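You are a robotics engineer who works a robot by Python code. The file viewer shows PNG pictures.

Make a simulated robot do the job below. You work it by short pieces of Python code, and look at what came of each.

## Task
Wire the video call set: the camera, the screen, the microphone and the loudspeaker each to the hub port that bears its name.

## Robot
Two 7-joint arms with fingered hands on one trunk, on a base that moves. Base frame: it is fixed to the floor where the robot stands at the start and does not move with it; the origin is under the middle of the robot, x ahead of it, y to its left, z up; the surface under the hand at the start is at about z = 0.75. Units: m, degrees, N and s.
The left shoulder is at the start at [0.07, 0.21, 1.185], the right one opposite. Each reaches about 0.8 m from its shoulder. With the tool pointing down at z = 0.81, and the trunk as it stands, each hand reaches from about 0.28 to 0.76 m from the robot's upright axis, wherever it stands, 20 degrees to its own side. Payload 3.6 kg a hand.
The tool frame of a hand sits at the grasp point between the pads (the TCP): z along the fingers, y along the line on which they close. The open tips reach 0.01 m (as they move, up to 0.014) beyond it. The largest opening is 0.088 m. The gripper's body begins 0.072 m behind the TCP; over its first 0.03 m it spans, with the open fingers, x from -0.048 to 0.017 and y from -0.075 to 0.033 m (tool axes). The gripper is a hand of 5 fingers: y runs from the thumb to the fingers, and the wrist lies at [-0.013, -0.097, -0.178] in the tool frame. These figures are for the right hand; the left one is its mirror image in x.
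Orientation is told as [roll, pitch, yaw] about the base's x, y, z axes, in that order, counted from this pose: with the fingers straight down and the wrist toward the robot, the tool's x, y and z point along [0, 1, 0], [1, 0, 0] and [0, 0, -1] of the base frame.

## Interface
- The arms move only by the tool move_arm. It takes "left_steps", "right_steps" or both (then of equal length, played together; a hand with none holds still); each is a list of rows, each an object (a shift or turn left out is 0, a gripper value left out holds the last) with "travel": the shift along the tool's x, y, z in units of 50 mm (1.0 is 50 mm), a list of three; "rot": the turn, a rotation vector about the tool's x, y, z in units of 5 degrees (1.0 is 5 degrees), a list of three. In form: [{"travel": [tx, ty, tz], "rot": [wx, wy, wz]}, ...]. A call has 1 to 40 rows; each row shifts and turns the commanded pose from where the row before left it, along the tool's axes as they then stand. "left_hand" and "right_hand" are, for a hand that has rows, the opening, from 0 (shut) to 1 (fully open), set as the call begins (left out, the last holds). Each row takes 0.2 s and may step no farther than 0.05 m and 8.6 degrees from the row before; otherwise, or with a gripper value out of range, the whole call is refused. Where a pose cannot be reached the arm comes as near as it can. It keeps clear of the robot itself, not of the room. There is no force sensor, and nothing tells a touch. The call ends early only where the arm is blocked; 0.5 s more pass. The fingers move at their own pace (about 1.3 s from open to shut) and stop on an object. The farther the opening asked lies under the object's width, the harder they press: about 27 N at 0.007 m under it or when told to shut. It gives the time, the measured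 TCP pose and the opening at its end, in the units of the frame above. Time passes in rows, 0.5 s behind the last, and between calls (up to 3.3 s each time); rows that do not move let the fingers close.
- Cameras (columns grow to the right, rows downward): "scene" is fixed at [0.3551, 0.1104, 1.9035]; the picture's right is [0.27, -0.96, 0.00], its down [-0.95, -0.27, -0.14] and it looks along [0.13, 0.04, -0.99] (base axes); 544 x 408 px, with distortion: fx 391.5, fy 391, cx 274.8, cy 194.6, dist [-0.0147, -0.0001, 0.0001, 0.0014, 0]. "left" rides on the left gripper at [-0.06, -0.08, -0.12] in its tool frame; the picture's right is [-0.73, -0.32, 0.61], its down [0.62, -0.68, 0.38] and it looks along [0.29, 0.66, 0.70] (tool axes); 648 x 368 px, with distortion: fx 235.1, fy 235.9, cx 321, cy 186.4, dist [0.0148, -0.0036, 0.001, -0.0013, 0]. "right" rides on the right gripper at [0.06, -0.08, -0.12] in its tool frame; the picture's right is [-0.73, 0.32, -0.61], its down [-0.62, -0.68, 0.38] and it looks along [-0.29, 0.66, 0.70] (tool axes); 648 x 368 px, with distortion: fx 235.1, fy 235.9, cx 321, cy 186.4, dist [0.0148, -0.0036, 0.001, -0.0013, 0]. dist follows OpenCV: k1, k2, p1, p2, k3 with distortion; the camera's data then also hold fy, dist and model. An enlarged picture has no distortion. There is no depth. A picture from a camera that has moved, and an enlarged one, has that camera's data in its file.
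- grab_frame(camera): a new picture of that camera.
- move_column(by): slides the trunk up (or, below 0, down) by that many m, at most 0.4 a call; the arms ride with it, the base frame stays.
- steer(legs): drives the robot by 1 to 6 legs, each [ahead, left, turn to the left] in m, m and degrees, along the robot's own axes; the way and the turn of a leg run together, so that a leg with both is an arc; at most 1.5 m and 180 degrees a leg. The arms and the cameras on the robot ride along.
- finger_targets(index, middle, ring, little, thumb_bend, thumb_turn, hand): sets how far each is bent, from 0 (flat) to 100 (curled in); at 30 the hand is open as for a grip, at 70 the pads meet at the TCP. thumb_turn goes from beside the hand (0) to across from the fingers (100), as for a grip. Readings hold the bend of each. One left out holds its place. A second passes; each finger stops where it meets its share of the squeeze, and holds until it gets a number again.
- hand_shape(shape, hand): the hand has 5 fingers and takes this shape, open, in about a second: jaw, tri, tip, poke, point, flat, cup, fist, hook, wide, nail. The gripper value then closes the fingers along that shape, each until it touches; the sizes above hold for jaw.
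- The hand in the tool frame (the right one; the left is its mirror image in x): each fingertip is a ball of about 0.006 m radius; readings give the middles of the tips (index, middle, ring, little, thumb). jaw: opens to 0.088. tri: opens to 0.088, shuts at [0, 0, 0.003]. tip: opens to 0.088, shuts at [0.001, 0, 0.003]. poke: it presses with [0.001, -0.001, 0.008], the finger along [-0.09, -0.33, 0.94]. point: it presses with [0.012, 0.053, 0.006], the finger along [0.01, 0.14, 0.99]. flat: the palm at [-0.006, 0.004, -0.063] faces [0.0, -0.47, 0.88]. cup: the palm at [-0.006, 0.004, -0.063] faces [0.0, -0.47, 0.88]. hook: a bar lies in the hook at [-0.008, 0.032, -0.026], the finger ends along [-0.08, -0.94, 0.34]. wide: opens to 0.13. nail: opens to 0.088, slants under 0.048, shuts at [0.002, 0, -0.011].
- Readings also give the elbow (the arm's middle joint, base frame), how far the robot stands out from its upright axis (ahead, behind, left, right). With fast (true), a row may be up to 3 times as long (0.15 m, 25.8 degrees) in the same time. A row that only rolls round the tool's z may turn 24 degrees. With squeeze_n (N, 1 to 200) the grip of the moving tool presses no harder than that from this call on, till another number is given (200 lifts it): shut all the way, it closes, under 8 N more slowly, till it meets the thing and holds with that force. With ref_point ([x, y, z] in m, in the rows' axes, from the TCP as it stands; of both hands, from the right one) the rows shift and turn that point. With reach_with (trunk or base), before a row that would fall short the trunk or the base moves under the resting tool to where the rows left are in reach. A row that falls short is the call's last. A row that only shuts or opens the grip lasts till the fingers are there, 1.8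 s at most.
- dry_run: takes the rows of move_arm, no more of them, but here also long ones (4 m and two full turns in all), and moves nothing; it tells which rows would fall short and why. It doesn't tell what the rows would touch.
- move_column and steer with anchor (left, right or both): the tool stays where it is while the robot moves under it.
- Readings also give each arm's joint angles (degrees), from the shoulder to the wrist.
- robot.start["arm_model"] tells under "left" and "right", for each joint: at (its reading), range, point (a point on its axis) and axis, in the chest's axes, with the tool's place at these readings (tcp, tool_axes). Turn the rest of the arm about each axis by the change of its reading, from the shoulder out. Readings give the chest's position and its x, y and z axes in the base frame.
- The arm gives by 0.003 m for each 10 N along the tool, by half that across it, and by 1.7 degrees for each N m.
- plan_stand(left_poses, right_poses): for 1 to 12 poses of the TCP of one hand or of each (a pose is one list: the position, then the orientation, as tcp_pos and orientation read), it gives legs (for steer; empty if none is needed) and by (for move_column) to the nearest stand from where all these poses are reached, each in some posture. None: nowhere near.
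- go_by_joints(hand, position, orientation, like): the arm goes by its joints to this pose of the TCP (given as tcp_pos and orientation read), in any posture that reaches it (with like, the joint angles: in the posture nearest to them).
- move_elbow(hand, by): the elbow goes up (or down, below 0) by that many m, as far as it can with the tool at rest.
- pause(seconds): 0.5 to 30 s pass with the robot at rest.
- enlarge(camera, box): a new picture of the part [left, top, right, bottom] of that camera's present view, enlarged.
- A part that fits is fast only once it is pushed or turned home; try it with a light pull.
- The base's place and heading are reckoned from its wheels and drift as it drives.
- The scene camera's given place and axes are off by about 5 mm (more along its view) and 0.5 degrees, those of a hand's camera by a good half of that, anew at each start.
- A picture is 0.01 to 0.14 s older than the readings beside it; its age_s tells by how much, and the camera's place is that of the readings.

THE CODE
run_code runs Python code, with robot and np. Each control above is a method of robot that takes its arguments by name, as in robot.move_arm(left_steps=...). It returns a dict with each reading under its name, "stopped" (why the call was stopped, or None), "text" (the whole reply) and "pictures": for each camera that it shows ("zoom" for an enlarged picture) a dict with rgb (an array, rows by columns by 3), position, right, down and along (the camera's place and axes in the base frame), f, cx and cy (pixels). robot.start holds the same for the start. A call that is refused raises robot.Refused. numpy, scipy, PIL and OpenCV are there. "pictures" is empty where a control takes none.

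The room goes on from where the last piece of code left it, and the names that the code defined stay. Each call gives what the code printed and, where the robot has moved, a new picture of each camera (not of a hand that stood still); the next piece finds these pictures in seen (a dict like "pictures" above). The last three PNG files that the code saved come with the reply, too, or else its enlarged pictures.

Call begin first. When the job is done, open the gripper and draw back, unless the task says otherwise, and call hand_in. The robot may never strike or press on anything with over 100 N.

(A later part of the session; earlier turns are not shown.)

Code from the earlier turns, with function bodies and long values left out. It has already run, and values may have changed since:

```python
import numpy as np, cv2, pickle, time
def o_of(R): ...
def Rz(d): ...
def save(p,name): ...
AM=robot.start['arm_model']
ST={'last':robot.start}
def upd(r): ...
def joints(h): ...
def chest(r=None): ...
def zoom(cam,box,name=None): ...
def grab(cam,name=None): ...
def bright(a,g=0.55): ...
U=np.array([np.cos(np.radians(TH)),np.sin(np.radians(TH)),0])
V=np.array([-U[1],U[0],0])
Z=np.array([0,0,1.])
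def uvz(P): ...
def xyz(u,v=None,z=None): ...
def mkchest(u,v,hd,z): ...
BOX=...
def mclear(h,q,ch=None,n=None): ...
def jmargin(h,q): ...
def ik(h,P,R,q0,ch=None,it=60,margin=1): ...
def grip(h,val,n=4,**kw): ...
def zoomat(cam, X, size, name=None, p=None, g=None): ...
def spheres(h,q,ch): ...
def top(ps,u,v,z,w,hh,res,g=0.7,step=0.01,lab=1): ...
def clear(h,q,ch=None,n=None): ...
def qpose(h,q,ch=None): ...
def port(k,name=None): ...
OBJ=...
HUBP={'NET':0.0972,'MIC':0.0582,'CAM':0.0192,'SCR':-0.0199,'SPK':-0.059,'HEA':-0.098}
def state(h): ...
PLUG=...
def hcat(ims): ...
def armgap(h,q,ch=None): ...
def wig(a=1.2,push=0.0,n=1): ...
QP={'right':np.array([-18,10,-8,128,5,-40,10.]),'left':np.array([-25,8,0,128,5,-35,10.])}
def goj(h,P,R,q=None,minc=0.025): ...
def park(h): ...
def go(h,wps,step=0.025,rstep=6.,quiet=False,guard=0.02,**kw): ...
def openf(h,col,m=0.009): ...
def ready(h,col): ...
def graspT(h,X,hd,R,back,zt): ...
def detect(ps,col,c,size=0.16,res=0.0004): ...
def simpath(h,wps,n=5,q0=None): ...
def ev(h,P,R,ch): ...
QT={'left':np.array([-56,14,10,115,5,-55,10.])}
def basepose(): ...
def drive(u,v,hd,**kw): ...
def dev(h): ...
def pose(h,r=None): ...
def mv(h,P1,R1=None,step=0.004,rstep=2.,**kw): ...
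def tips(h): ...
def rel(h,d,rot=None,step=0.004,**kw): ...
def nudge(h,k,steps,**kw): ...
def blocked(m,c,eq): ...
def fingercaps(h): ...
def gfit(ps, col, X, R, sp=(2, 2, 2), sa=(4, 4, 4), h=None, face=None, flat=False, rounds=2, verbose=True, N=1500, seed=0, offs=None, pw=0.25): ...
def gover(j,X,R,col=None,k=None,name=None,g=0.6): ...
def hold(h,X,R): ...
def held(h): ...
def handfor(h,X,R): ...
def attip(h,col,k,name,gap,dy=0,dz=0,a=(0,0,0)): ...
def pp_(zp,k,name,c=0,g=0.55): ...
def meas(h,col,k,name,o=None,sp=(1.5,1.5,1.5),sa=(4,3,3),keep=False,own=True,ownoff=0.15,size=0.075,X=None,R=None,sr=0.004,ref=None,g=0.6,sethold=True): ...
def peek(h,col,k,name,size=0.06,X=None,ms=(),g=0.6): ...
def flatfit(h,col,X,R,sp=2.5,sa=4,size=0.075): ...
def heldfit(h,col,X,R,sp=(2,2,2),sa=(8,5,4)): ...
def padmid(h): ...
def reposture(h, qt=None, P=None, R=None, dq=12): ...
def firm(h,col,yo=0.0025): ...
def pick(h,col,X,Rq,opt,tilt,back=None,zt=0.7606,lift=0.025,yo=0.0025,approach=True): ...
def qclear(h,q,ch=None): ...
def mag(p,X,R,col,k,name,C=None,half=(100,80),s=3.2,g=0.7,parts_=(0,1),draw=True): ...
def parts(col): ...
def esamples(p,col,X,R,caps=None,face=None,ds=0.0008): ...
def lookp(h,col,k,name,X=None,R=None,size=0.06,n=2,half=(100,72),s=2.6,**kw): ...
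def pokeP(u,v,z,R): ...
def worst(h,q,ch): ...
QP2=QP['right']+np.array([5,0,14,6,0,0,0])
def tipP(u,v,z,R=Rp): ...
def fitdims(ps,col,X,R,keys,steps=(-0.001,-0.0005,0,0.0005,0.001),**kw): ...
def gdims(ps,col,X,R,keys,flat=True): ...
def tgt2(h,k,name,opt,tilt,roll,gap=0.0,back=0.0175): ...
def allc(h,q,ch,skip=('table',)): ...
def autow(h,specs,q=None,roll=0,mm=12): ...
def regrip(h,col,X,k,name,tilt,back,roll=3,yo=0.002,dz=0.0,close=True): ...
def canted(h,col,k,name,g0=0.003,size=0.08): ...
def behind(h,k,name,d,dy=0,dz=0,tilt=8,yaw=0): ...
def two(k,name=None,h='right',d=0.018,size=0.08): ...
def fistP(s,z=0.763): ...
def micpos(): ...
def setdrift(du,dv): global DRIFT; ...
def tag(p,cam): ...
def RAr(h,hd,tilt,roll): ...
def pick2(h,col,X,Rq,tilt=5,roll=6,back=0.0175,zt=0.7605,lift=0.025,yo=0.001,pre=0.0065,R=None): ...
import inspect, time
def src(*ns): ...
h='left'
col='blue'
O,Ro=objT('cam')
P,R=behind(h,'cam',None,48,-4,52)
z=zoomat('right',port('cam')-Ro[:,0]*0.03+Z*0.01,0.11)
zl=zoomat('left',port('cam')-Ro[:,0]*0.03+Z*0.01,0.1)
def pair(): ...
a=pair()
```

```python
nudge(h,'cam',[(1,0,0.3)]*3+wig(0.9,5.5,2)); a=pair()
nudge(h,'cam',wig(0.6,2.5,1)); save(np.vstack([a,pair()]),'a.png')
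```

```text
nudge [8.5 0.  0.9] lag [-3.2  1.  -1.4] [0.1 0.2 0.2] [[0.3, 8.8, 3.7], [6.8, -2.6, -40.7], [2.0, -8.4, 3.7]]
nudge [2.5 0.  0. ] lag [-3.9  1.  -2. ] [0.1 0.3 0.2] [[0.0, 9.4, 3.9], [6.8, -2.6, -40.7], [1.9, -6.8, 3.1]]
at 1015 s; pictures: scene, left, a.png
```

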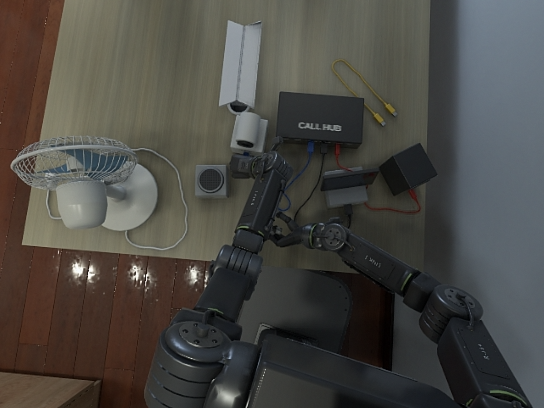

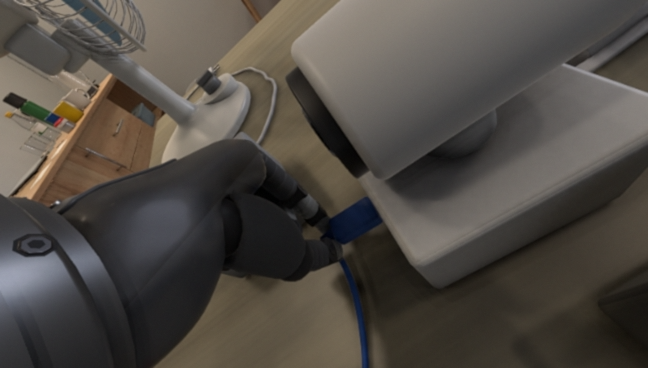

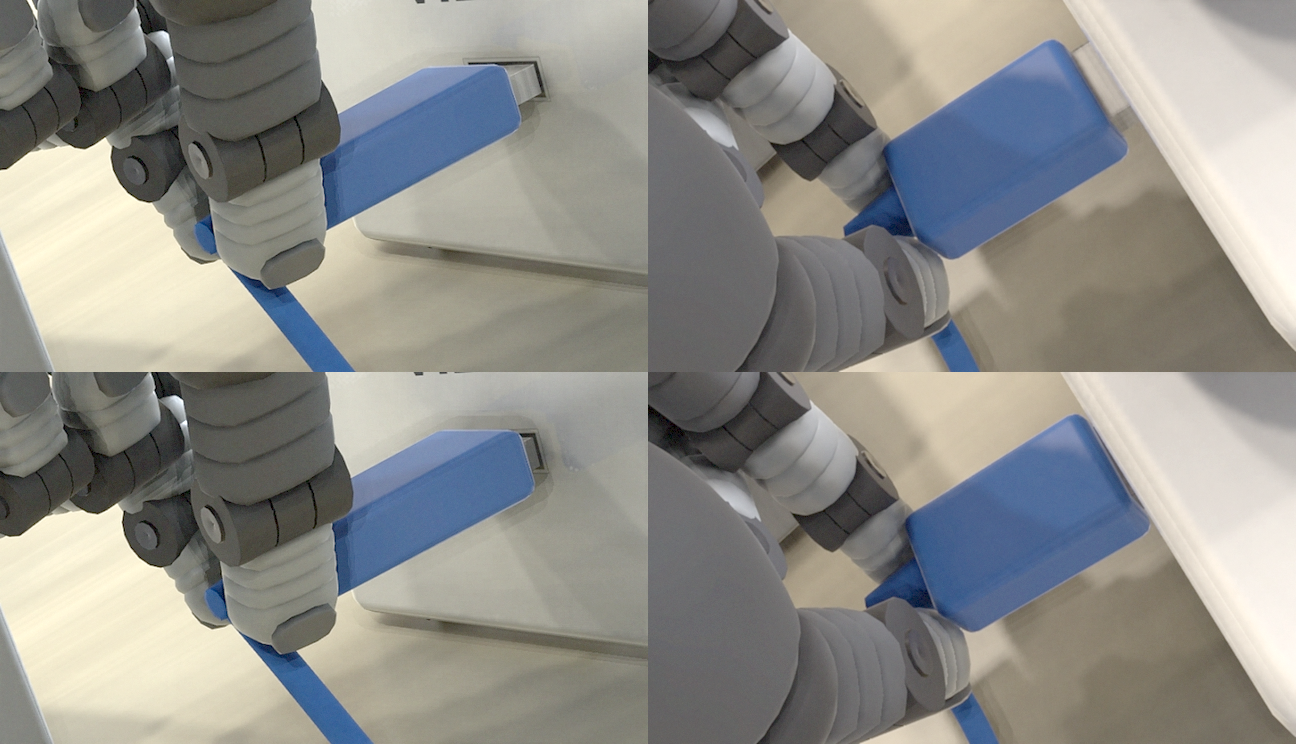

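```python
nudge(h,'cam',wig(0.6,2.5,1)); a=pair()
save(np.vstack([a]),'a.png'); b=lookp(h,col,'cam',None,X=port('cam'),R=Ro); save(b,'b.png')
```

```text
nudge [2.5 0.  0. ] lag [-4.4  0.4 -1.5] [0.1 0.3 0.2] [[0.0, 9.4, 3.9], [6.8, -2.6, -40.7], [1.4, -7.4, 3.1]]
at 1017 s; pictures: scene, a.png, b.png
```

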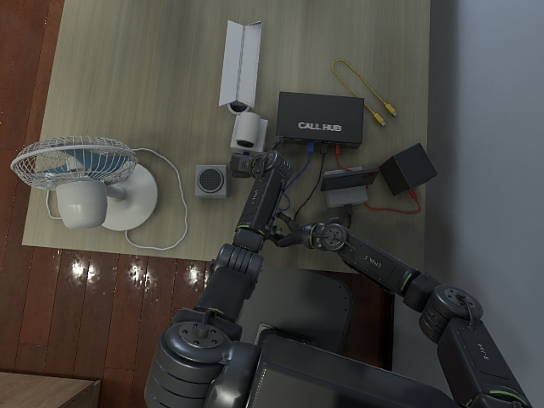

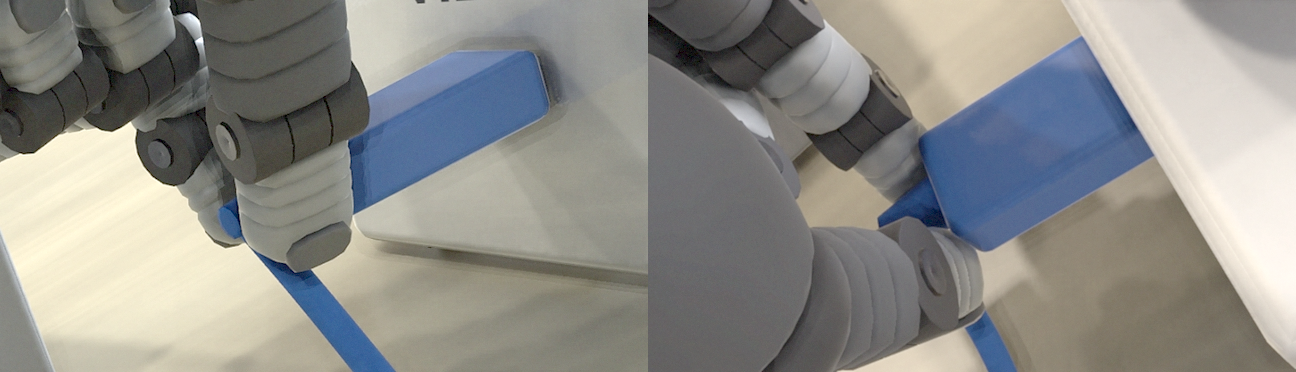

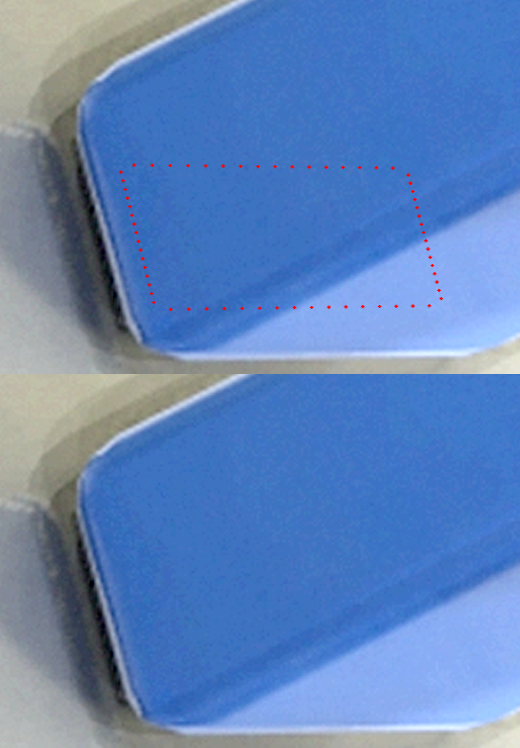

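```python
b0=b[b.shape[0]//2:]
nudge(h,'cam',wig(0.4,1.5,1)); a=pair()
b=lookp(h,col,'cam',None,X=port('cam'),R=Ro); save(a,'a.png'); save(hcat([b0,b[b.shape[0]//2:]]),'b.png')
```

```text
nudge [ 1.5  0.  -0. ] lag [-5.4  0.2 -1.7] [0.2 0.4 0.3] [[0.0, 9.4, 3.9], [6.8, -2.6, -40.7], [1.4, -7.4, 3.1]]
at 1018 s; pictures: scene, a.png, b.png
```

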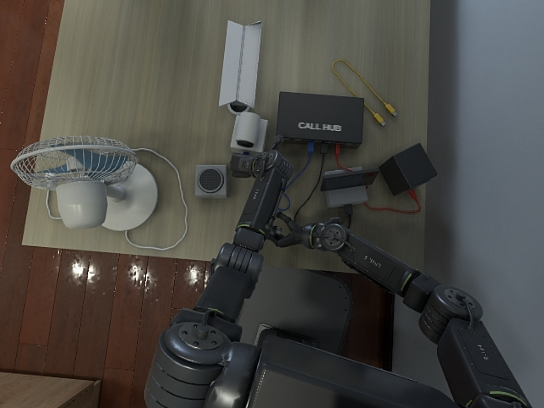

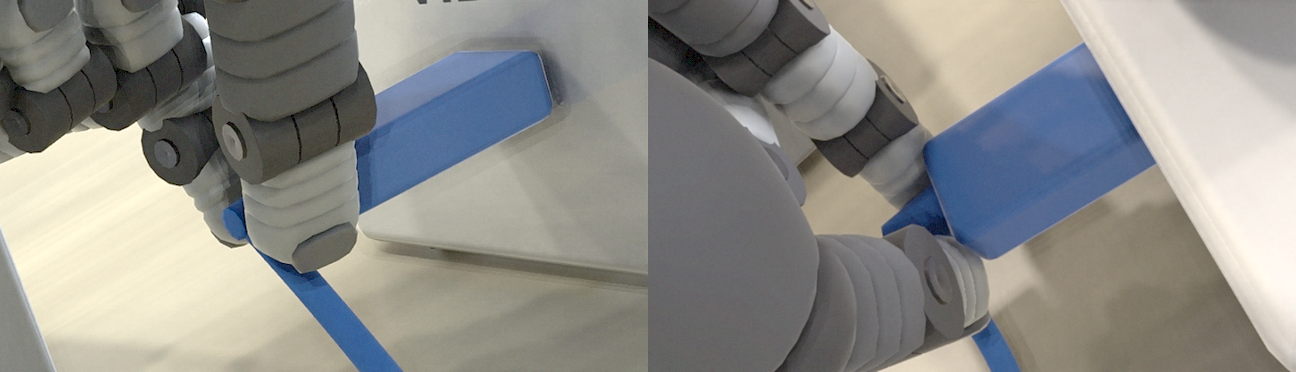

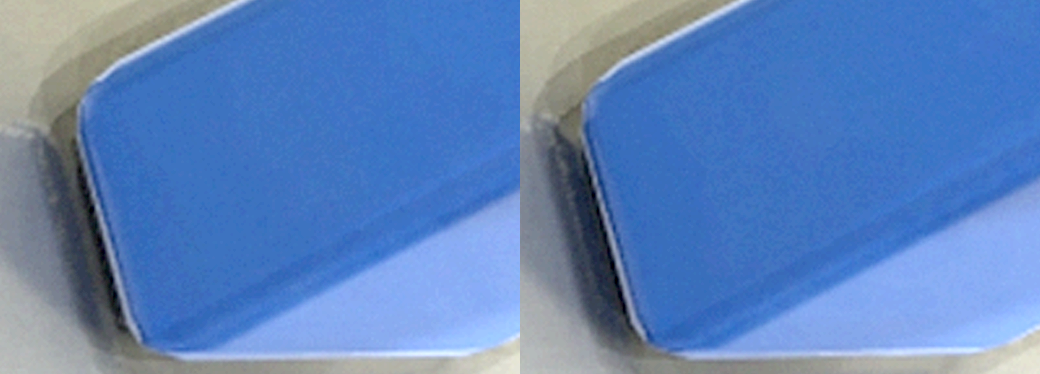

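```python
nudge(h,'cam',[(-1,0,0.2)]*7); grip(h,0.17,1); print(tips(h))
nudge(h,'cam',[(-0.3,0,3)]*4+[(-1.5,0,3)]*6)
a=pair(); b=lookp(h,col,'cam',None,X=port('cam'),R=Ro); save(a,'a.png'); save(b[b.shape[0]//2:],'b.png')
print(uvz(pose(h)[0]))
```

```text
nudge [-7.   0.   1.4] lag [-0.9 -1.5 -1.5] [0.1 0.1 0.1] [[-1.6, 8.4, 4.6], [6.8, -2.6, -40.7], [1.1, -8.3, 2.9]]
[[-1.2, 14.4, 2.4], [6.5, -3.3, -39.5], [-0.4, -14.1, 2.1]]
nudge [-10.2   0.   30. ] lag [-2.7 -0.  -1.3] [0.1 0.  0.1] [[0.0, 12.8, 4.1], [6.5, -3.3, -39.5], [-0.3, -15.2, 3.4]]
[0.6097 0.1389 0.8203]
at 1023 s; pictures: scene, left, a.png, b.png
```

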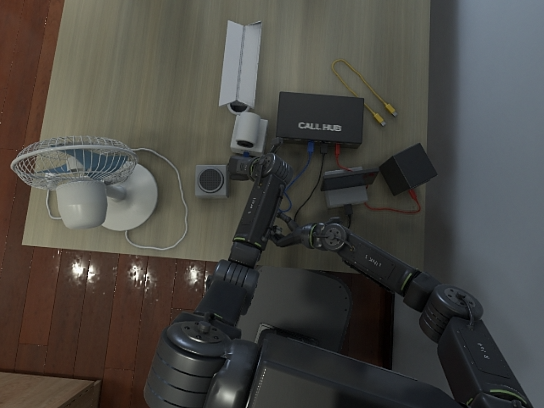

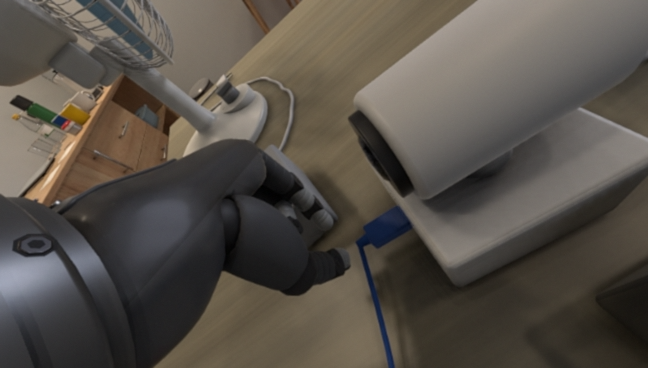

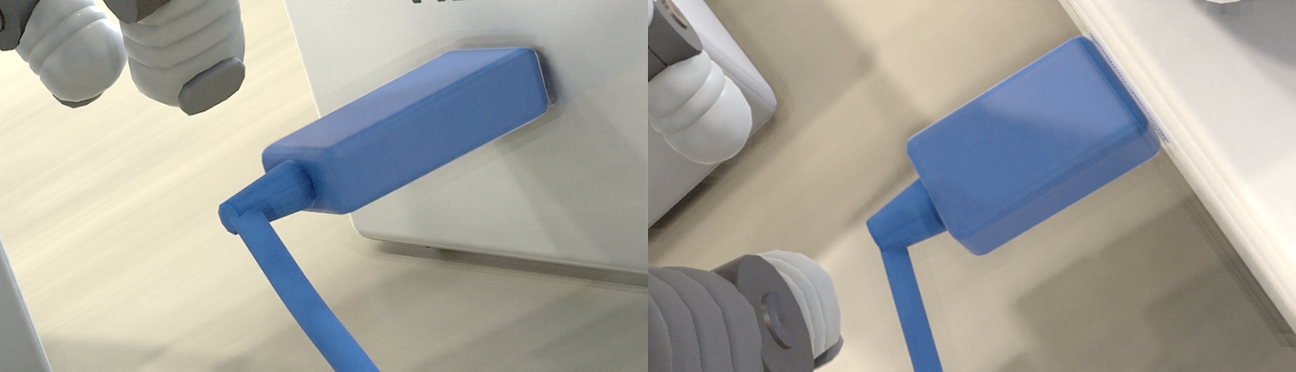

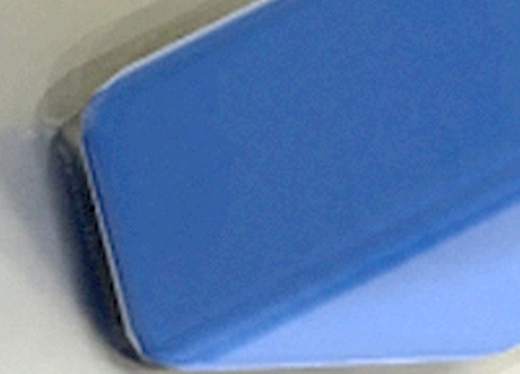

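```python
nudge(h,'cam',[(-3,0,0)]*4)
zl=zoomat('left',port('cam')-Ro[:,0]*0.008,0.04); print(Ro.T@(zl['position']-port('cam'))*1000); save(bright(zl),'a.png')
park('right')
rel(h,Z*0.05-U*0.04-V*0.02,step=0.012)
park('left')
gs=grab('scene'); save(top([gs],0.68,0.0,0.76,0.9,0.72,0.001,step=0.05),'b.png')
```

```text
nudge [-12   0   0] lag [-1.4 -1.1  0.2] [0.1 0.  0.1] [[0.0, 12.8, 4.1], [6.5, -3.3, -39.5], [-0.3, -15.2, 3.4]]
[-13.0608 -74.6807 159.9582]
right goj legs 2 (0.026, 'screen') uvz [ 0.5045 -0.3097  1.062 ] q [-18.  11.  -8. 128.   5. -40.  11.] dq 1 (0.09, 'body')
CMD lost left
left rel [-40. -20.  50.] -> [0.5601 0.1211 0.865 ] dev None
left goj legs 1 (0.045, 'cambarrel') uvz [0.5575 0.0055 1.0278] q [-24.   8.  -5. 126.   4. -35.  12.] dq 2 (0.09, 'body')
at 1032 s; pictures: scene, right, left, a.png, b.png
```

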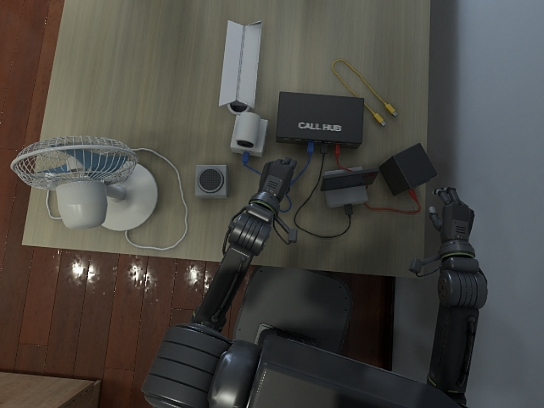

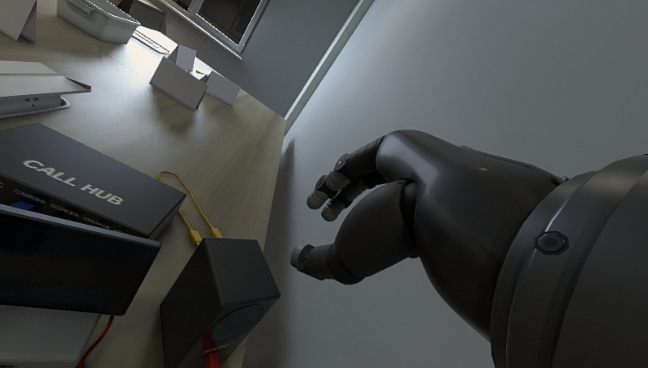

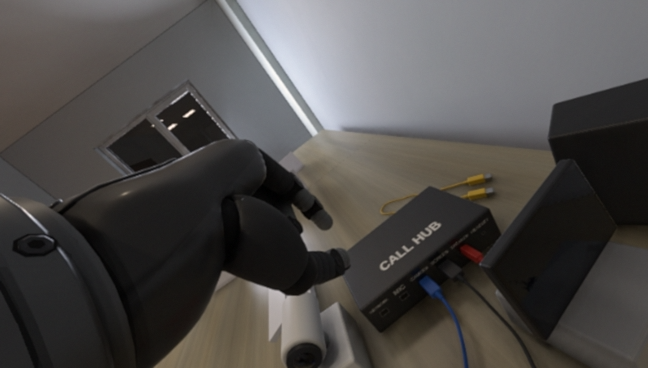

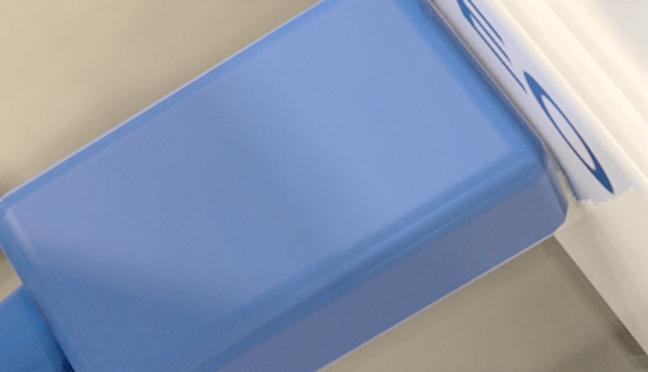

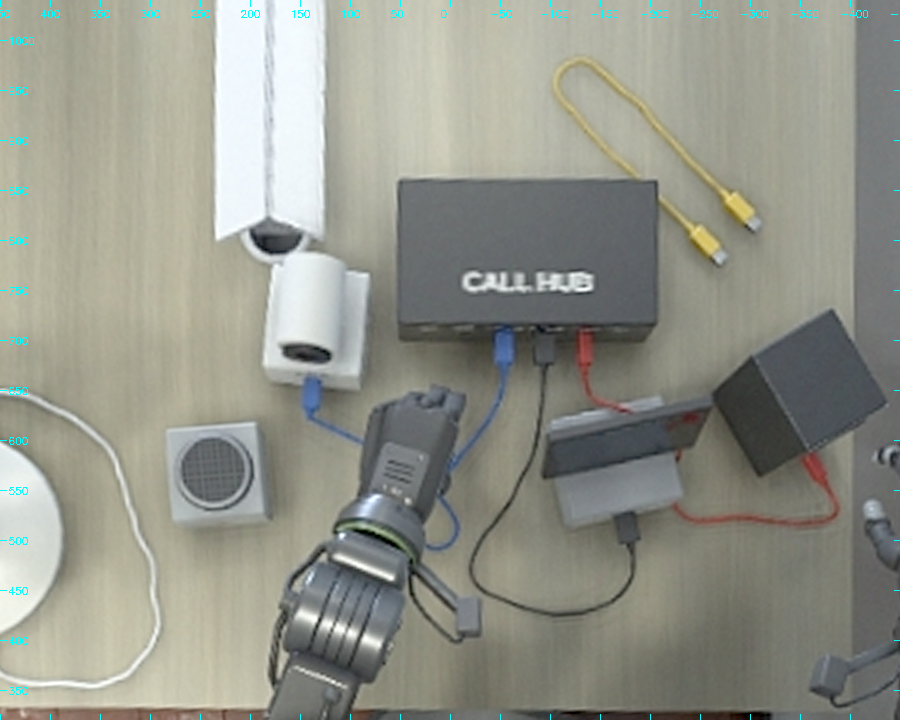

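```python
src('mkchest','tgt2','allc','worst','qclear','mclear','Rgrip','gdims','detect','near','nums')
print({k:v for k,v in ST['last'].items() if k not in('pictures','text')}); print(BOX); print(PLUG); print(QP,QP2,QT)
z=zoomat('scene',xyz(0.81,-0.26,0.76),0.25); save(top([z],0.81,-0.27,0.765,0.2,0.16,0.00025,step=0.01,lab=2),'a.png')
```

```text
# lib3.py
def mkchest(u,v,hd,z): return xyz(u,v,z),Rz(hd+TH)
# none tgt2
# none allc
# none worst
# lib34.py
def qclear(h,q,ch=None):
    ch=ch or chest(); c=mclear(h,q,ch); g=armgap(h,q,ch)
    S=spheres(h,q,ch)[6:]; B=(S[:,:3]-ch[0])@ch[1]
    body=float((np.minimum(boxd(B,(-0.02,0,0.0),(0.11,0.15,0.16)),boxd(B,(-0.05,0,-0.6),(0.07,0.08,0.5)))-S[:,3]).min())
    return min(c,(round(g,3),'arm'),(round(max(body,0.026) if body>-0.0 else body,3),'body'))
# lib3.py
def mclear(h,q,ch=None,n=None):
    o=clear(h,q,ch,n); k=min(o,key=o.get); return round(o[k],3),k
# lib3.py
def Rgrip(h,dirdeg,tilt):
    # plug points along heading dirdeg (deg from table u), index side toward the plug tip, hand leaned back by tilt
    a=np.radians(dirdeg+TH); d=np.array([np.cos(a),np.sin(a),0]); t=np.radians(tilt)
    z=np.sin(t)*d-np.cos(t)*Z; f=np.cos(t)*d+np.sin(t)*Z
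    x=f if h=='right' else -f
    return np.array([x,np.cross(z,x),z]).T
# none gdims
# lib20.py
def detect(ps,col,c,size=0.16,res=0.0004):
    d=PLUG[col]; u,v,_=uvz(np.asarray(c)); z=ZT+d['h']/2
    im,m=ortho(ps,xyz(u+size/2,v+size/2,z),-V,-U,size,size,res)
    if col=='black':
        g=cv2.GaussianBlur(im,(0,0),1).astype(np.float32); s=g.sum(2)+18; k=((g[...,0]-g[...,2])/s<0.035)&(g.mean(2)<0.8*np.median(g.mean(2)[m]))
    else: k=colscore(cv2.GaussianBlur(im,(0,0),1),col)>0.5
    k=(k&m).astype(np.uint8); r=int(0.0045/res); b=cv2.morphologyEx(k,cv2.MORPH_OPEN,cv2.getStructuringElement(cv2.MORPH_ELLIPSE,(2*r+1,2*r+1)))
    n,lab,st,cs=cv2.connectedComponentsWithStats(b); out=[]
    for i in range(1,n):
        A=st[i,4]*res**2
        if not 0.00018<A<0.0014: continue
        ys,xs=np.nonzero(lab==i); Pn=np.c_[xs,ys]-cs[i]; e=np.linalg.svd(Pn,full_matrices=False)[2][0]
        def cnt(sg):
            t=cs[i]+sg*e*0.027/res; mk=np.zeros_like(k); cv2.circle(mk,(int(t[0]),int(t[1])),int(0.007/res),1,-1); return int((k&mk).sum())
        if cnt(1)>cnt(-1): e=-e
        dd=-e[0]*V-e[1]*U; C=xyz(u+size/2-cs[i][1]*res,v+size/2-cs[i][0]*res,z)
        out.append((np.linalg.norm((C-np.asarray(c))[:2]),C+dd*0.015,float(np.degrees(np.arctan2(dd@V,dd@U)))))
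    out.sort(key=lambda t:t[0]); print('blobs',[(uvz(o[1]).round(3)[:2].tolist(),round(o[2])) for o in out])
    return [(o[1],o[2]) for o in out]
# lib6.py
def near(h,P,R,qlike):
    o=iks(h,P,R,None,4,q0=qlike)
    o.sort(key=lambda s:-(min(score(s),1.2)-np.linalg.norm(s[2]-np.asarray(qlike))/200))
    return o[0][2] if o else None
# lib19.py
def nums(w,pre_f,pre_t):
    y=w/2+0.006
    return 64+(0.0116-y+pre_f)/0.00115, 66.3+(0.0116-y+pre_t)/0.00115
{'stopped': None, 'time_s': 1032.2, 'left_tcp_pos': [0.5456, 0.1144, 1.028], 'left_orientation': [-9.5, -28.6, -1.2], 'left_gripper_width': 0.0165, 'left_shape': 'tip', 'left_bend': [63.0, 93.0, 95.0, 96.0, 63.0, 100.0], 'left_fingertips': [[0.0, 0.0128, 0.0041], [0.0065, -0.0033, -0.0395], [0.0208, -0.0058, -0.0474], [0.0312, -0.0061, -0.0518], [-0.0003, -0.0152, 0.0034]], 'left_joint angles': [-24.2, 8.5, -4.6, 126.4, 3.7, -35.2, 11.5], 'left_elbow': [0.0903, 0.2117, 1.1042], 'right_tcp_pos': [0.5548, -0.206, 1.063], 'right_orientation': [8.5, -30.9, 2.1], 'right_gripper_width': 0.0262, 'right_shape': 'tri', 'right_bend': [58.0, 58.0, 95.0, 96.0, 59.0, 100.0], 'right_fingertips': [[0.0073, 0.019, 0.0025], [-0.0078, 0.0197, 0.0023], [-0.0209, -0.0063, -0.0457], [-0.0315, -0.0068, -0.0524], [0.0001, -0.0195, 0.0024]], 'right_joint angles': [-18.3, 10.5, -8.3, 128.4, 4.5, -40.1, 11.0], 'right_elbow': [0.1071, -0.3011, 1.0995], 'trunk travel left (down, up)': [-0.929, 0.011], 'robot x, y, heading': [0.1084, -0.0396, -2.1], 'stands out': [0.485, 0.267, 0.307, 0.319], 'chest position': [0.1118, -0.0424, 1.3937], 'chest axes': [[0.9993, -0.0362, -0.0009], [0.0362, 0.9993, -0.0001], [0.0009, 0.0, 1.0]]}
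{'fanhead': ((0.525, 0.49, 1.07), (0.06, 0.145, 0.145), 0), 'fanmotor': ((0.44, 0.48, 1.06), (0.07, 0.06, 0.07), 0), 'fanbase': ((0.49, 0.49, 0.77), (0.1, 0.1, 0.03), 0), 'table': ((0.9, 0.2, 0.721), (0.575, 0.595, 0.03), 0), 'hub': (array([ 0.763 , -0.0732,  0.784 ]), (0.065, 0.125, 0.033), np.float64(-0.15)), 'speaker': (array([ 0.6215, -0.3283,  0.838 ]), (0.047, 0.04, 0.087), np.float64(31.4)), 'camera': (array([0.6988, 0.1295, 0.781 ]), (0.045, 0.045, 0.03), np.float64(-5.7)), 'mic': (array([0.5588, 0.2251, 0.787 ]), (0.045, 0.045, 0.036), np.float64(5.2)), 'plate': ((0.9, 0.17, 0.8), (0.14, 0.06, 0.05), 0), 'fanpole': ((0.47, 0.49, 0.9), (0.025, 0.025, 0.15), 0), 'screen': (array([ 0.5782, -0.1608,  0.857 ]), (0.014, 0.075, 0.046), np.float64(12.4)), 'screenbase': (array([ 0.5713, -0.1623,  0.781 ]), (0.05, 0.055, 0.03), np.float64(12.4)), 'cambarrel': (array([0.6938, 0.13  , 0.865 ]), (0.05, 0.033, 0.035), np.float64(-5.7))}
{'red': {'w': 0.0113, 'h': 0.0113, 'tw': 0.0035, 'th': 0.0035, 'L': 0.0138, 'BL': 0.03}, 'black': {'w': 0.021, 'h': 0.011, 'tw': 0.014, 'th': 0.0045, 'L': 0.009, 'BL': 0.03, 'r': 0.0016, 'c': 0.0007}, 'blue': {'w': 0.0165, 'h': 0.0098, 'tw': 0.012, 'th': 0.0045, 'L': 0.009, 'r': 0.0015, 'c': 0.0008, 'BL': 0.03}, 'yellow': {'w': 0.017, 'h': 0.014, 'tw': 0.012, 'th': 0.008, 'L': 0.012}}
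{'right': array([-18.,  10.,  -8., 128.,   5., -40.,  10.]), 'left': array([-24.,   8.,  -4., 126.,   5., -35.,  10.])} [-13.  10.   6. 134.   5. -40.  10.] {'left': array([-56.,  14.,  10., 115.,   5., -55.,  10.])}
at 1032 s; pictures: a.png
```

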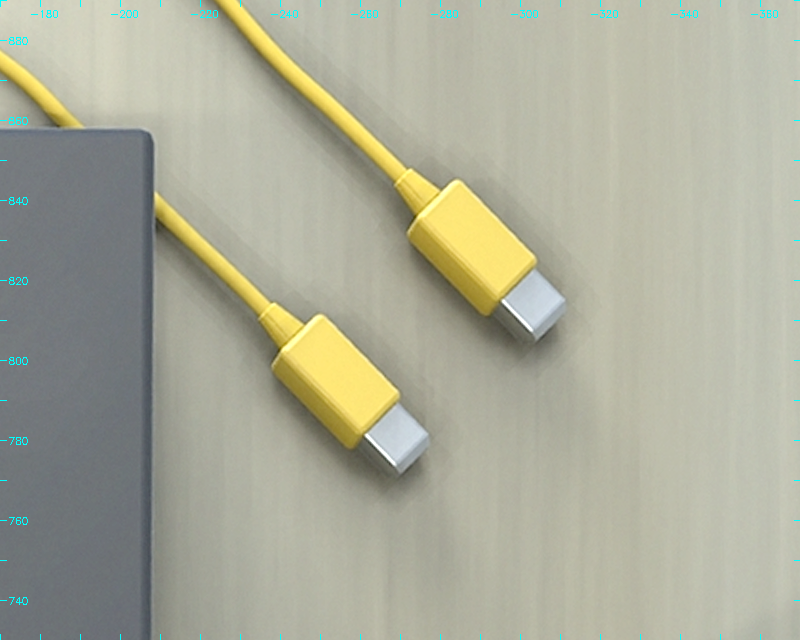

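```python
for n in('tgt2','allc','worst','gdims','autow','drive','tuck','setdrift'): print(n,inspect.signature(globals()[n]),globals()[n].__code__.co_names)
YP=[(xyz(0.784,-0.263,0.758),-137),(xyz(0.818,-0.298,0.758),-136)]
t0=time.time()
for st in[(0.1,-0.065,-13),(0.16,-0.065,-20),(0.2,-0.065,-13),(0.2,-0.065,-25),(0.2,-0.08,-35)]:
  for zc in(1.2,1.3,1.39):
    ch=mkchest(*st,zc); o=[]
    for X,hd in YP:
        R=RAr('left',hd,5,6); P=graspT('left',X,hd,R,0.0175,0.762); e=ev('left',P,R,ch)
        o.append(None if e is None else (round(e[0]),e[1],e[2].round(0).tolist(),min((round(v,3),k) for k,v in clear('left',e[2],ch).items() if k!='table')))
    print(st,zc,o,'R park',mclear('right',QP['right'],ch),mclear('right',QP2,ch))
print(time.time()-t0)
```

```text
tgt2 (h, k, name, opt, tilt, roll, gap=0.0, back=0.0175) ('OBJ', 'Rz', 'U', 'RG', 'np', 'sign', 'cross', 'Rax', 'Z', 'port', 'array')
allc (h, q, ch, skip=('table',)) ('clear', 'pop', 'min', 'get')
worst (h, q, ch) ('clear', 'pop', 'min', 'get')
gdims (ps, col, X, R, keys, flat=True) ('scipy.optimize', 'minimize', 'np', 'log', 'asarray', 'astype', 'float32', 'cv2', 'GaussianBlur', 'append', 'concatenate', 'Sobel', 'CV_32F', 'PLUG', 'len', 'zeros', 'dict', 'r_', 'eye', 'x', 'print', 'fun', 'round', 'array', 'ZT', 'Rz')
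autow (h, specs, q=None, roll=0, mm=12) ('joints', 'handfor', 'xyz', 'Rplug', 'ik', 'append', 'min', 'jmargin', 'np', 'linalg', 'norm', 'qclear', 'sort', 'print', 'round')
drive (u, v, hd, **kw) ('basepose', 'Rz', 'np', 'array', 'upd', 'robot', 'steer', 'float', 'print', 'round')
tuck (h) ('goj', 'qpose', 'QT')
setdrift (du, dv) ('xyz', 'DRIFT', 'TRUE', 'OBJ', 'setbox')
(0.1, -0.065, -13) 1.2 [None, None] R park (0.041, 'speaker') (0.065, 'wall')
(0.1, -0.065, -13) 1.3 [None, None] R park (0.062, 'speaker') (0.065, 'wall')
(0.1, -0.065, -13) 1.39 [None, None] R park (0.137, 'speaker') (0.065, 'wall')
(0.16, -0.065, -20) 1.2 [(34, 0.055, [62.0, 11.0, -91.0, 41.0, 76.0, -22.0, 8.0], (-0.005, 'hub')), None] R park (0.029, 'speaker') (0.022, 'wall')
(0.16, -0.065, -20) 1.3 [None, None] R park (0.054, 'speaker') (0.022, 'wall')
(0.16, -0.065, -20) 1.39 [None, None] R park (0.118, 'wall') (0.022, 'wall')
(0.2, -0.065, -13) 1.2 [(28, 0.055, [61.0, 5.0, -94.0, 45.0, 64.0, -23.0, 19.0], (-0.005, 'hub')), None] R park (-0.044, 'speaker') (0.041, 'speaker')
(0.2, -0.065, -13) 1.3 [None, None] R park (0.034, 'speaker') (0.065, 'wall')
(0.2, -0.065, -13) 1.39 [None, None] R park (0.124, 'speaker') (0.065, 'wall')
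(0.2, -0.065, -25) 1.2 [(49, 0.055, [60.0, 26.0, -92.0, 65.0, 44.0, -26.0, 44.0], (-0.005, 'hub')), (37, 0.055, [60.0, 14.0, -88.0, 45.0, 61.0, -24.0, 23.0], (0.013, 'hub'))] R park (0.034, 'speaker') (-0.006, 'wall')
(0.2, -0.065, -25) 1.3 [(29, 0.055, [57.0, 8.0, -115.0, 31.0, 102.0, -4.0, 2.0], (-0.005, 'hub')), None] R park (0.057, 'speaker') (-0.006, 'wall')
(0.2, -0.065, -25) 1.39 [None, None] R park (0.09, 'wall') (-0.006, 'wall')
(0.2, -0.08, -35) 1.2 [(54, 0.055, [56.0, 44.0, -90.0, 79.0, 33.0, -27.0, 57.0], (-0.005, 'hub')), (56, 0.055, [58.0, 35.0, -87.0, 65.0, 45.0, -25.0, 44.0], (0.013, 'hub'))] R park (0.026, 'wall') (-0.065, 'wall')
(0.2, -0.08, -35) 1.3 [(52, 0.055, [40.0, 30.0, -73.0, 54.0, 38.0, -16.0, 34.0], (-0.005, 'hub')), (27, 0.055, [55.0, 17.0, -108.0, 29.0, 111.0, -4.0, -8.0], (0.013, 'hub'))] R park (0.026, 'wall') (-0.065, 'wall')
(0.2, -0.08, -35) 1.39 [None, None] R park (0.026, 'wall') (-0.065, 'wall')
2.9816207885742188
at 1032 s; pictures: none, as the robot has not moved
```

```python
z=zoom('scene',[200,230,470,408]); gs=grab('scene')
save(top([gs,z],0.1,-0.1,0.25,1.0,0.8,0.00125,step=0.05,g=0.5),'a.png'); save(bright(z,0.5),'b.png')
print(robot.start['text'][:3000]); print(basepose())
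print(robot.plan_stand(left_poses=[[float(x) for x in list(graspT('left',YP[1][0],-136,RAr('left',-136,5,6),0.0175,0.762))+list(o_of(RAr('left',-136,5,6)))]])['text'])
```

```text
time_s: 0.0
left_tcp_pos: [0.4381, 0.3631, 1.0979]
left_orientation: [-0.1, 0.1, -0.1]
left_gripper_width: 0.0876
left_shape: jaw
left_bend: [30.0, 30.0, 30.0, 30.0, 30.0, 97.0]
left_fingertips: [[-0.0055, 0.0493, 0.0024], [0.0092, 0.0497, 0.0033], [0.0237, 0.0494, -0.0003], [0.036, 0.0479, -0.0164], [0.0007, -0.0501, 0.0014]]
left_joint angles: [17.0, 87.1, 3.5, 125.0, 78.0, -78.1, 35.7]
left_elbow: [0.1028, 0.5184, 1.1787]
right_tcp_pos: [0.5626, -0.0808, 1.0186]
right_orientation: [-0.1, 0.0, -0.1]
right_gripper_width: 0.0876
right_shape: jaw
right_bend: [30.0, 30.0, 30.0, 30.0, 30.0, 97.0]
right_fingertips: [[0.0049, 0.0493, 0.0026], [-0.0086, 0.0501, 0.0033], [-0.0228, 0.0497, -0.0002], [-0.0362, 0.0475, -0.0163], [-0.0001, -0.0505, 0.0011]]
right_joint angles: [89.3, 34.2, -86.8, 105.0, 54.9, -81.0, 72.8]
right_elbow: [0.3407, -0.3547, 1.1832]
trunk travel left (down, up): [-0.721, 0.219]
robot x, y, heading: [-0.0051, -0.0009, -0.1]
stands out: [0.627, 0.267, 0.585, 0.419]
chest position: [0.0029, -0.0001, 1.1851]
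chest axes: [[1.0, 0.0, -0.0025], [0.0, 1.0, -0.001], [0.0025, 0.001, 1.0]]
(np.float64(0.10143524987631279), np.float64(-0.06330789905319859), np.float64(-13.27465292168373))
legs: [[0.075, 0.075, 0.0], [0.0, 0.0, -30.0]]
by: -0.4
at 1032 s; pictures: scene, a.png, b.png
```

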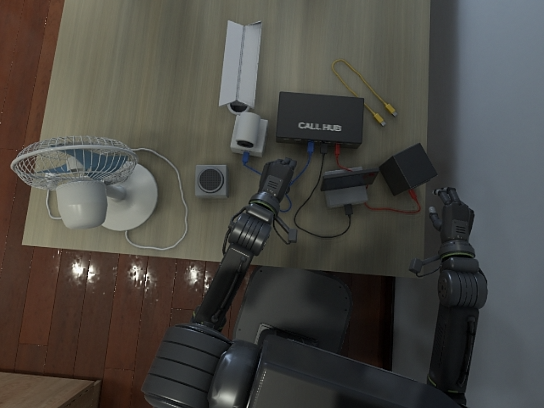

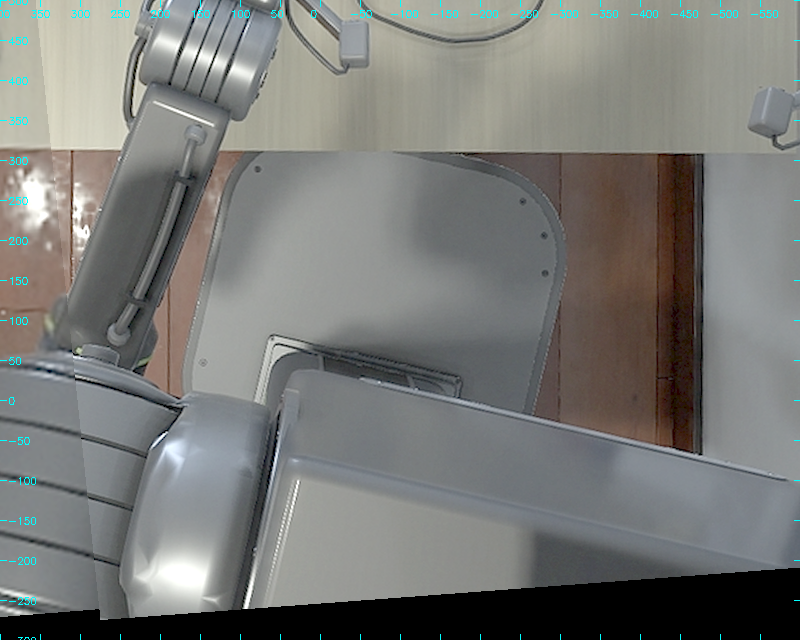

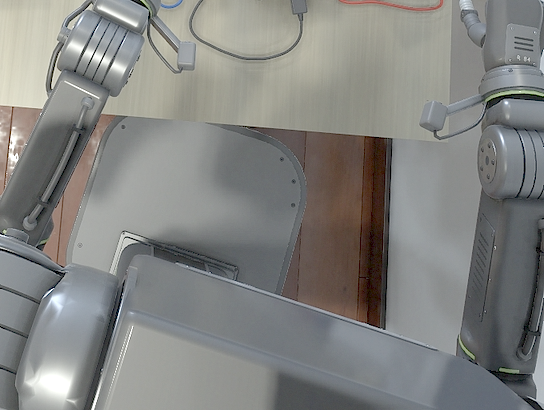

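```python
def evs(h,P,R,ch):
    e=ev(h,P,R,ch)
    if e is None: return None
    c=clear(h,e[2],ch); c.pop('table')
    return 'm%d arm%.3f %s %s'%(e[0],e[1],e[2].round(0).astype(int).tolist(),{k:round(v,3) for k,v in c.items() if v<0.03})
def atport(h,k,name,tilt=5,roll=6,gap=0.004):
    hd=OBJ[k][2]; R=RAr(h,hd,tilt,roll); P=port(k,name)-Rz(hd)@U*(0.0175+gap)-R@np.array([0,0,0.008]); return P,R
print(HUBP)
for st,zc in[((0.1,-0.065,-13.3),1.395),((0.1,-0.065,-13.3),1.33),((0.16,-0.065,-13.3),1.395),((0.16,-0.065,-13.3),1.33),((0.16,-0.065,0),1.395),((0.16,-0.065,0),1.33),((0.19,-0.03,-30),1.39),((0.19,-0.03,-30),1.3),((0.158,0.15,10),1.375)]:
    ch=mkchest(*st,zc); print(st,zc)
    for h_ in('left','right'):
        for k,nm in(('hub','MIC'),('mic',None)):
            r=evs(h_,*atport(h_,k,nm),ch)
            if r: print('    ',h_,k,r)
print('fetch')
for st in[(0.19,-0.03,-30),(0.2,-0.04,-25),(0.2,-0.02,-35),(0.18,-0.05,-30)]:
  for zc in(1.1,1.17,1.24):
    ch=mkchest(*st,zc); X,hd=YP[1]; R=RAr('left',hd,5,6); print(st,zc,evs('left',graspT('left',X,hd,R,0.0175,0.762),R,ch))
```

```text
{'NET': 0.0972, 'MIC': 0.0582, 'CAM': 0.0192, 'SCR': -0.0199, 'SPK': -0.059, 'HEA': -0.098}
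(0.1, -0.065, -13.3) 1.395
     left mic m11 arm0.105 [-3, -11, 23, 75, 124, 69, -73] {'mic': 0.002}
(0.1, -0.065, -13.3) 1.33
     left mic m6 arm0.105 [-5, -17, 25, 92, 123, 75, -85] {'mic': 0.002}
(0.16, -0.065, -13.3) 1.395
     left mic m9 arm0.105 [-13, -13, 20, 84, -55, -69, 108] {'mic': 0.002}
(0.16, -0.065, -13.3) 1.33
     left hub m3 arm0.026 [63, -5, -141, 37, 88, -78, 162] {'hub': 0.002, 'screen': 0.026}
     left mic m5 arm0.105 [-17, -17, 20, 101, -54, -75, 97] {'mic': 0.002}
(0.16, -0.065, 0) 1.395
     left mic m9 arm0.105 [-8, -14, 10, 77, -60, -69, 108] {'mic': 0.002}
(0.16, -0.065, 0) 1.33
     left mic m5 arm0.105 [-12, -18, 10, 94, -59, -75, 96] {'mic': 0.002}
(0.19, -0.03, -30) 1.39
     left hub m3 arm0.026 [24, -19, 34, 42, 104, 77, -50] {'hub': 0.002, 'screen': 0.026}
     left mic m7 arm0.105 [-26, -15, 25, 94, -48, -72, 116] {'mic': 0.002}
(0.19, -0.03, -30) 1.3
(0.158, 0.15, 10) 1.375
     right hub m10 arm0.002 [56, 4, -135, 34, 75, -71, 158] {'hub': 0.002, 'cambarrel': -0.003}
fetch
(0.19, -0.03, -30) 1.1 m47 arm0.055 [74, 24, -96, 62, 61, -32, 39] {'hub': 0.013}
(0.19, -0.03, -30) 1.17 m41 arm0.055 [64, 18, -89, 48, 60, -27, 30] {'hub': 0.013}
(0.19, -0.03, -30) 1.24 None
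(0.2, -0.04, -25) 1.1 m41 arm0.055 [75, 18, -98, 59, 63, -32, 38] {'hub': 0.013}
(0.2, -0.04, -25) 1.17 m35 arm0.055 [65, 12, -92, 45, 63, -26, 27] {'hub': 0.013}
(0.2, -0.04, -25) 1.24 None
(0.2, -0.02, -35) 1.1 m47 arm0.055 [76, 32, -100, 70, 55, -33, 50] {'hub': 0.013}
(0.2, -0.02, -35) 1.17 m49 arm0.055 [65, 27, -93, 58, 51, -27, 45] {'hub': 0.013}
(0.2, -0.02, -35) 1.24 m35 arm0.055 [46, 12, -49, 37, 43, -28, 8] {'hub': 0.013}
(0.18, -0.05, -30) 1.1 m49 arm0.055 [74, 27, -96, 63, 63, -31, 37] {'hub': 0.013}
(0.18, -0.05, -30) 1.17 m44 arm0.055 [64, 21, -90, 50, 62, -26, 27] {'hub': 0.013}
(0.18, -0.05, -30) 1.24 m14 arm0.055 [53, 3, -50, 16, 66, -23, -21] {'hub': 0.013}
at 1032 s; pictures: none, as the robot has not moved
```

```python
SF=(0.19,-0.03,-30)
cands=[[-56,14,10,115,5,-55,10],[-45,10,10,135,5,-40,10],[-35,8,10,138,5,-20,10],[-25,8,0,138,5,0,10],[-30,8,-5,135,5,10,10],[-10,8,-10,135,5,0,10]]
print([AM['right']['range']])
for q in cands:
    q=np.array(q,float); o=[]
    for st,zc in[((0.1,-0.065,-13.3),1.395),((0.1,-0.03,-30),1.395),(SF,1.395),(SF,1.17)]:
        ch=mkchest(*st,zc); o.append(mclear('right',q,ch))
    S=spheres('right',q,ch); print(q,o,uvz(S[-1,:3]).round(2),qclear('right',q),jmargin('right',q))
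for q in [QP['left'],[10,10,-10,130,5,-30,10],[20,15,-20,125,5,-40,10],[30,25,-50,110,20,-40,10]]:
    q=np.array(q,float); o=[]
    for st,zc in[((0.1,-0.065,-13.3),1.395),((0.1,-0.03,-30),1.395),(SF,1.395),(SF,1.17)]:
        ch=mkchest(*st,zc); o.append(mclear('left',q,ch))
    S=spheres('left',q,ch); print('L',q,o,uvz(S[-1,:3]).round(2),qclear('left',q))
```

```text
[[[-66.0, 170.0], [-23.0, 147.0], [-147.0, 147.0], [2.0, 144.0], [-164.0, 164.0], [-81.0, 81.0], [-172.0, 172.0]]]
[-56.  14.  10. 115.   5. -55.  10.] [(0.066, 'wall'), (0.112, 'wall'), (0.112, 'wall'), (0.112, 'wall')] [ 0.09 -0.36  0.62] (0.068, 'wall') 10.0
[-45.  10.  10. 135.   5. -40.  10.] [(0.073, 'wall'), (0.061, 'wall'), (0.061, 'wall'), (0.021, 'table')] [ 0.31 -0.42  0.78] (0.075, 'wall') 9.0
[-35.   8.  10. 138.   5. -20.  10.] [(0.07, 'wall'), (0.037, 'wall'), (0.037, 'wall'), (0.037, 'wall')] [ 0.4  -0.46  0.91] (0.072, 'wall') 6.0
[-25.   8.   0. 138.   5.   0.  10.] [(0.128, 'wall'), (0.083, 'wall'), (0.083, 'wall'), (0.083, 'wall')] [ 0.46 -0.41  1.02] (0.069, 'body') 6.0
[-30.   8.  -5. 135.   5.  10.  10.] [(0.152, 'wall'), (0.117, 'wall'), (0.117, 'wall'), (0.114, 'speaker')] [ 0.46 -0.37  1.  ] (0.065, 'body') 9.0
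[-10.   8. -10. 135.   5.   0.  10.] [(0.143, 'wall'), (0.119, 'wall'), (0.119, 'wall'), (0.119, 'wall')] [ 0.52 -0.36  1.09] (0.08, 'body') 9.0
L [-24.   8.  -4. 126.   5. -35.  10.] [(0.146, 'screen'), (0.116, 'screen'), (0.131, 'screen'), (0.015, 'screenbase')] [ 0.64 -0.09  0.82] (0.091, 'body')
L [ 10.  10. -10. 130.   5. -30.  10.] [(0.188, 'fanhead'), (0.187, 'fanhead'), (0.163, 'fanhead'), (0.041, 'mic')] [ 0.72 -0.19  1.11] (0.14, 'body')
L [ 20.  15. -20. 125.   5. -40.  10.] [(0.153, 'fanhead'), (0.176, 'fanhead'), (0.17, 'fanhead'), (0.035, 'mic')] [ 0.71 -0.24  1.09] (0.15, 'fanhead')
L [ 30.  25. -50. 110.  20. -40.  10.] [(0.114, 'fanhead'), (0.158, 'fanhead'), (0.158, 'fanhead'), (-0.033, 'speaker')] [ 0.62 -0.32  0.91] (0.111, 'fanhead')
at 1032 s; pictures: none, as the robot has not moved
```

```python
SF=(0.195,-0.012,-35); QP3=np.array([-30,8,-5,135,5,10,10.])
PLUG['yellow'].update(r=0.0015,c=0.0008,BL=0.03)
goj('right',*qpose('right',QP3),QP3)
ready('left','yellow')
drive(0.11,-0.01,-35)
print(mclear('right',joints('right')),mclear('left',joints('left')))
drive(*SF)
print(mclear('right',joints('right')),mclear('left',joints('left')),ST['last']['text'][:200])
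z=zoom('scene',[200,230,470,408]); save(bright(z,0.5),'b.png')
```

```text
right goj legs 1 (0.065, 'body') uvz [ 0.4686 -0.3111  1.2181] q [-30.   8.  -5. 135.   4.  10.  11.] dq 1 (0.064, 'body')
fing 53.7 55.1 [53.0, 53.0, 100.0, 100.0, 56.0, 100.0] [[-5.1, 24.7, 4.6], [9.4, 25.2, 3.0], [-0.5, -22.7, 3.2]]
base [  0.1103  -0.0079 -35.1096] [0.108, 0.0142, -23.6]
(0.121, 'wall') (0.115, 'screen')
base [  0.198   -0.013  -35.0479] [0.1931, 0.029, -23.7]
(0.116, 'wall') (0.127, 'screen') time_s: 1041.9
left_tcp_pos: [0.6573, 0.0096, 1.0286]
left_orientation: [-9.7, -28.4, -22.8]
left_gripper_width: 0.0322
left_shape: fingers
left_bend: [53.0, 53.0, 100.0, 100.0, 56.0, 100.0]
left_fing
at 1042 s; pictures: scene, right, left, b.png
```

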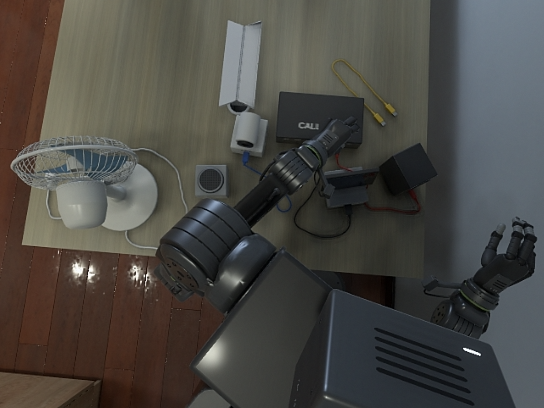

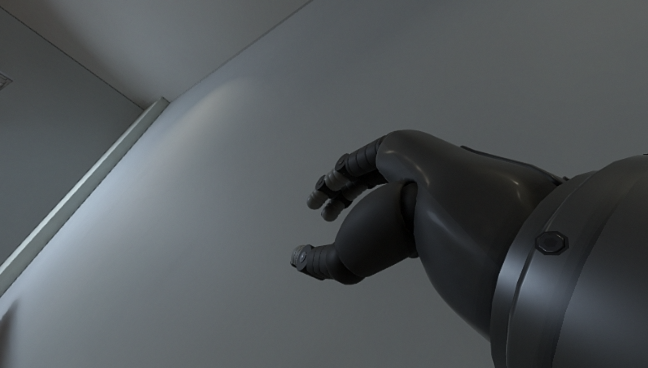

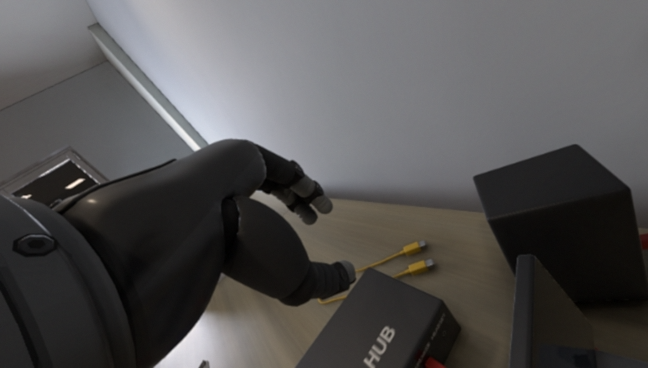

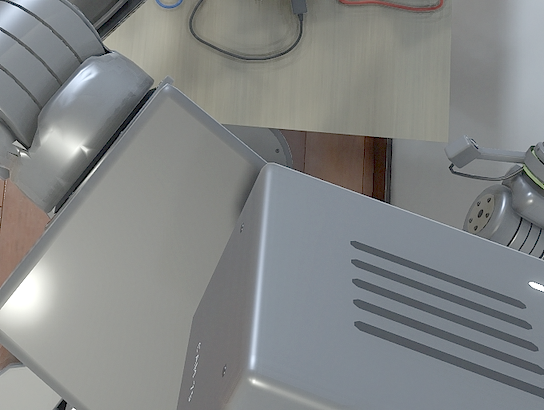

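```python
h='left'; col='yellow'
X,hd=YP[1]; Rg=RAr(h,hd,5,6); Pg=graspT(h,X,hd,Rg,0.0175,0.762)
ch=chest(); DZ=ch[0][2]-1.19; ch2=(ch[0]-Z*DZ,ch[1]); print(evs(h,Pg,Rg,ch2)); e=ev(h,Pg,Rg,ch2); qg=e[2]
qh=ik(h,Pg+Z*0.08,Rg,qg,ch2)[0]; print(qh.round(0),jmargin(h,qh),mclear(h,qh,ch2),mclear('right',joints('right'),ch2))
goj(h,Pg+Z*(0.08+DZ),Rg,qh)
upd(robot.move_column(by=-0.12)); state(h)
g=grab('left'); X2=detect([g],'yellow',X)
save(bright(g),'a.png')
```

```text
m45 arm0.055 [61, 23, -88, 51, 52, -26, 38] {'hub': 0.013}
[ 68.  30. -87.  66.  52. -36.  43.] 44.59225066765688 (0.07, 'hub') (0.116, 'wall')
left goj legs 1 (0.074, 'speaker') uvz [ 0.8306 -0.2854  1.0457] q [ 66.  30. -83.  68.  49. -38.  42.] dq 4 (0.185, 'speaker')
left uvz [ 0.8303 -0.2862  0.9257] ori [ -5.1  -6.  -35. ] w 0.0321 q [ 66.  31. -83.  68.  49. -38.  42.] clear (0.125, 'speaker') arm (0.173, 'speaker') chest z 1.273
blobs [([0.824, -0.298], -136), ([0.79, -0.264], -136)]
at 1047 s; pictures: scene, right, left, a.png
```

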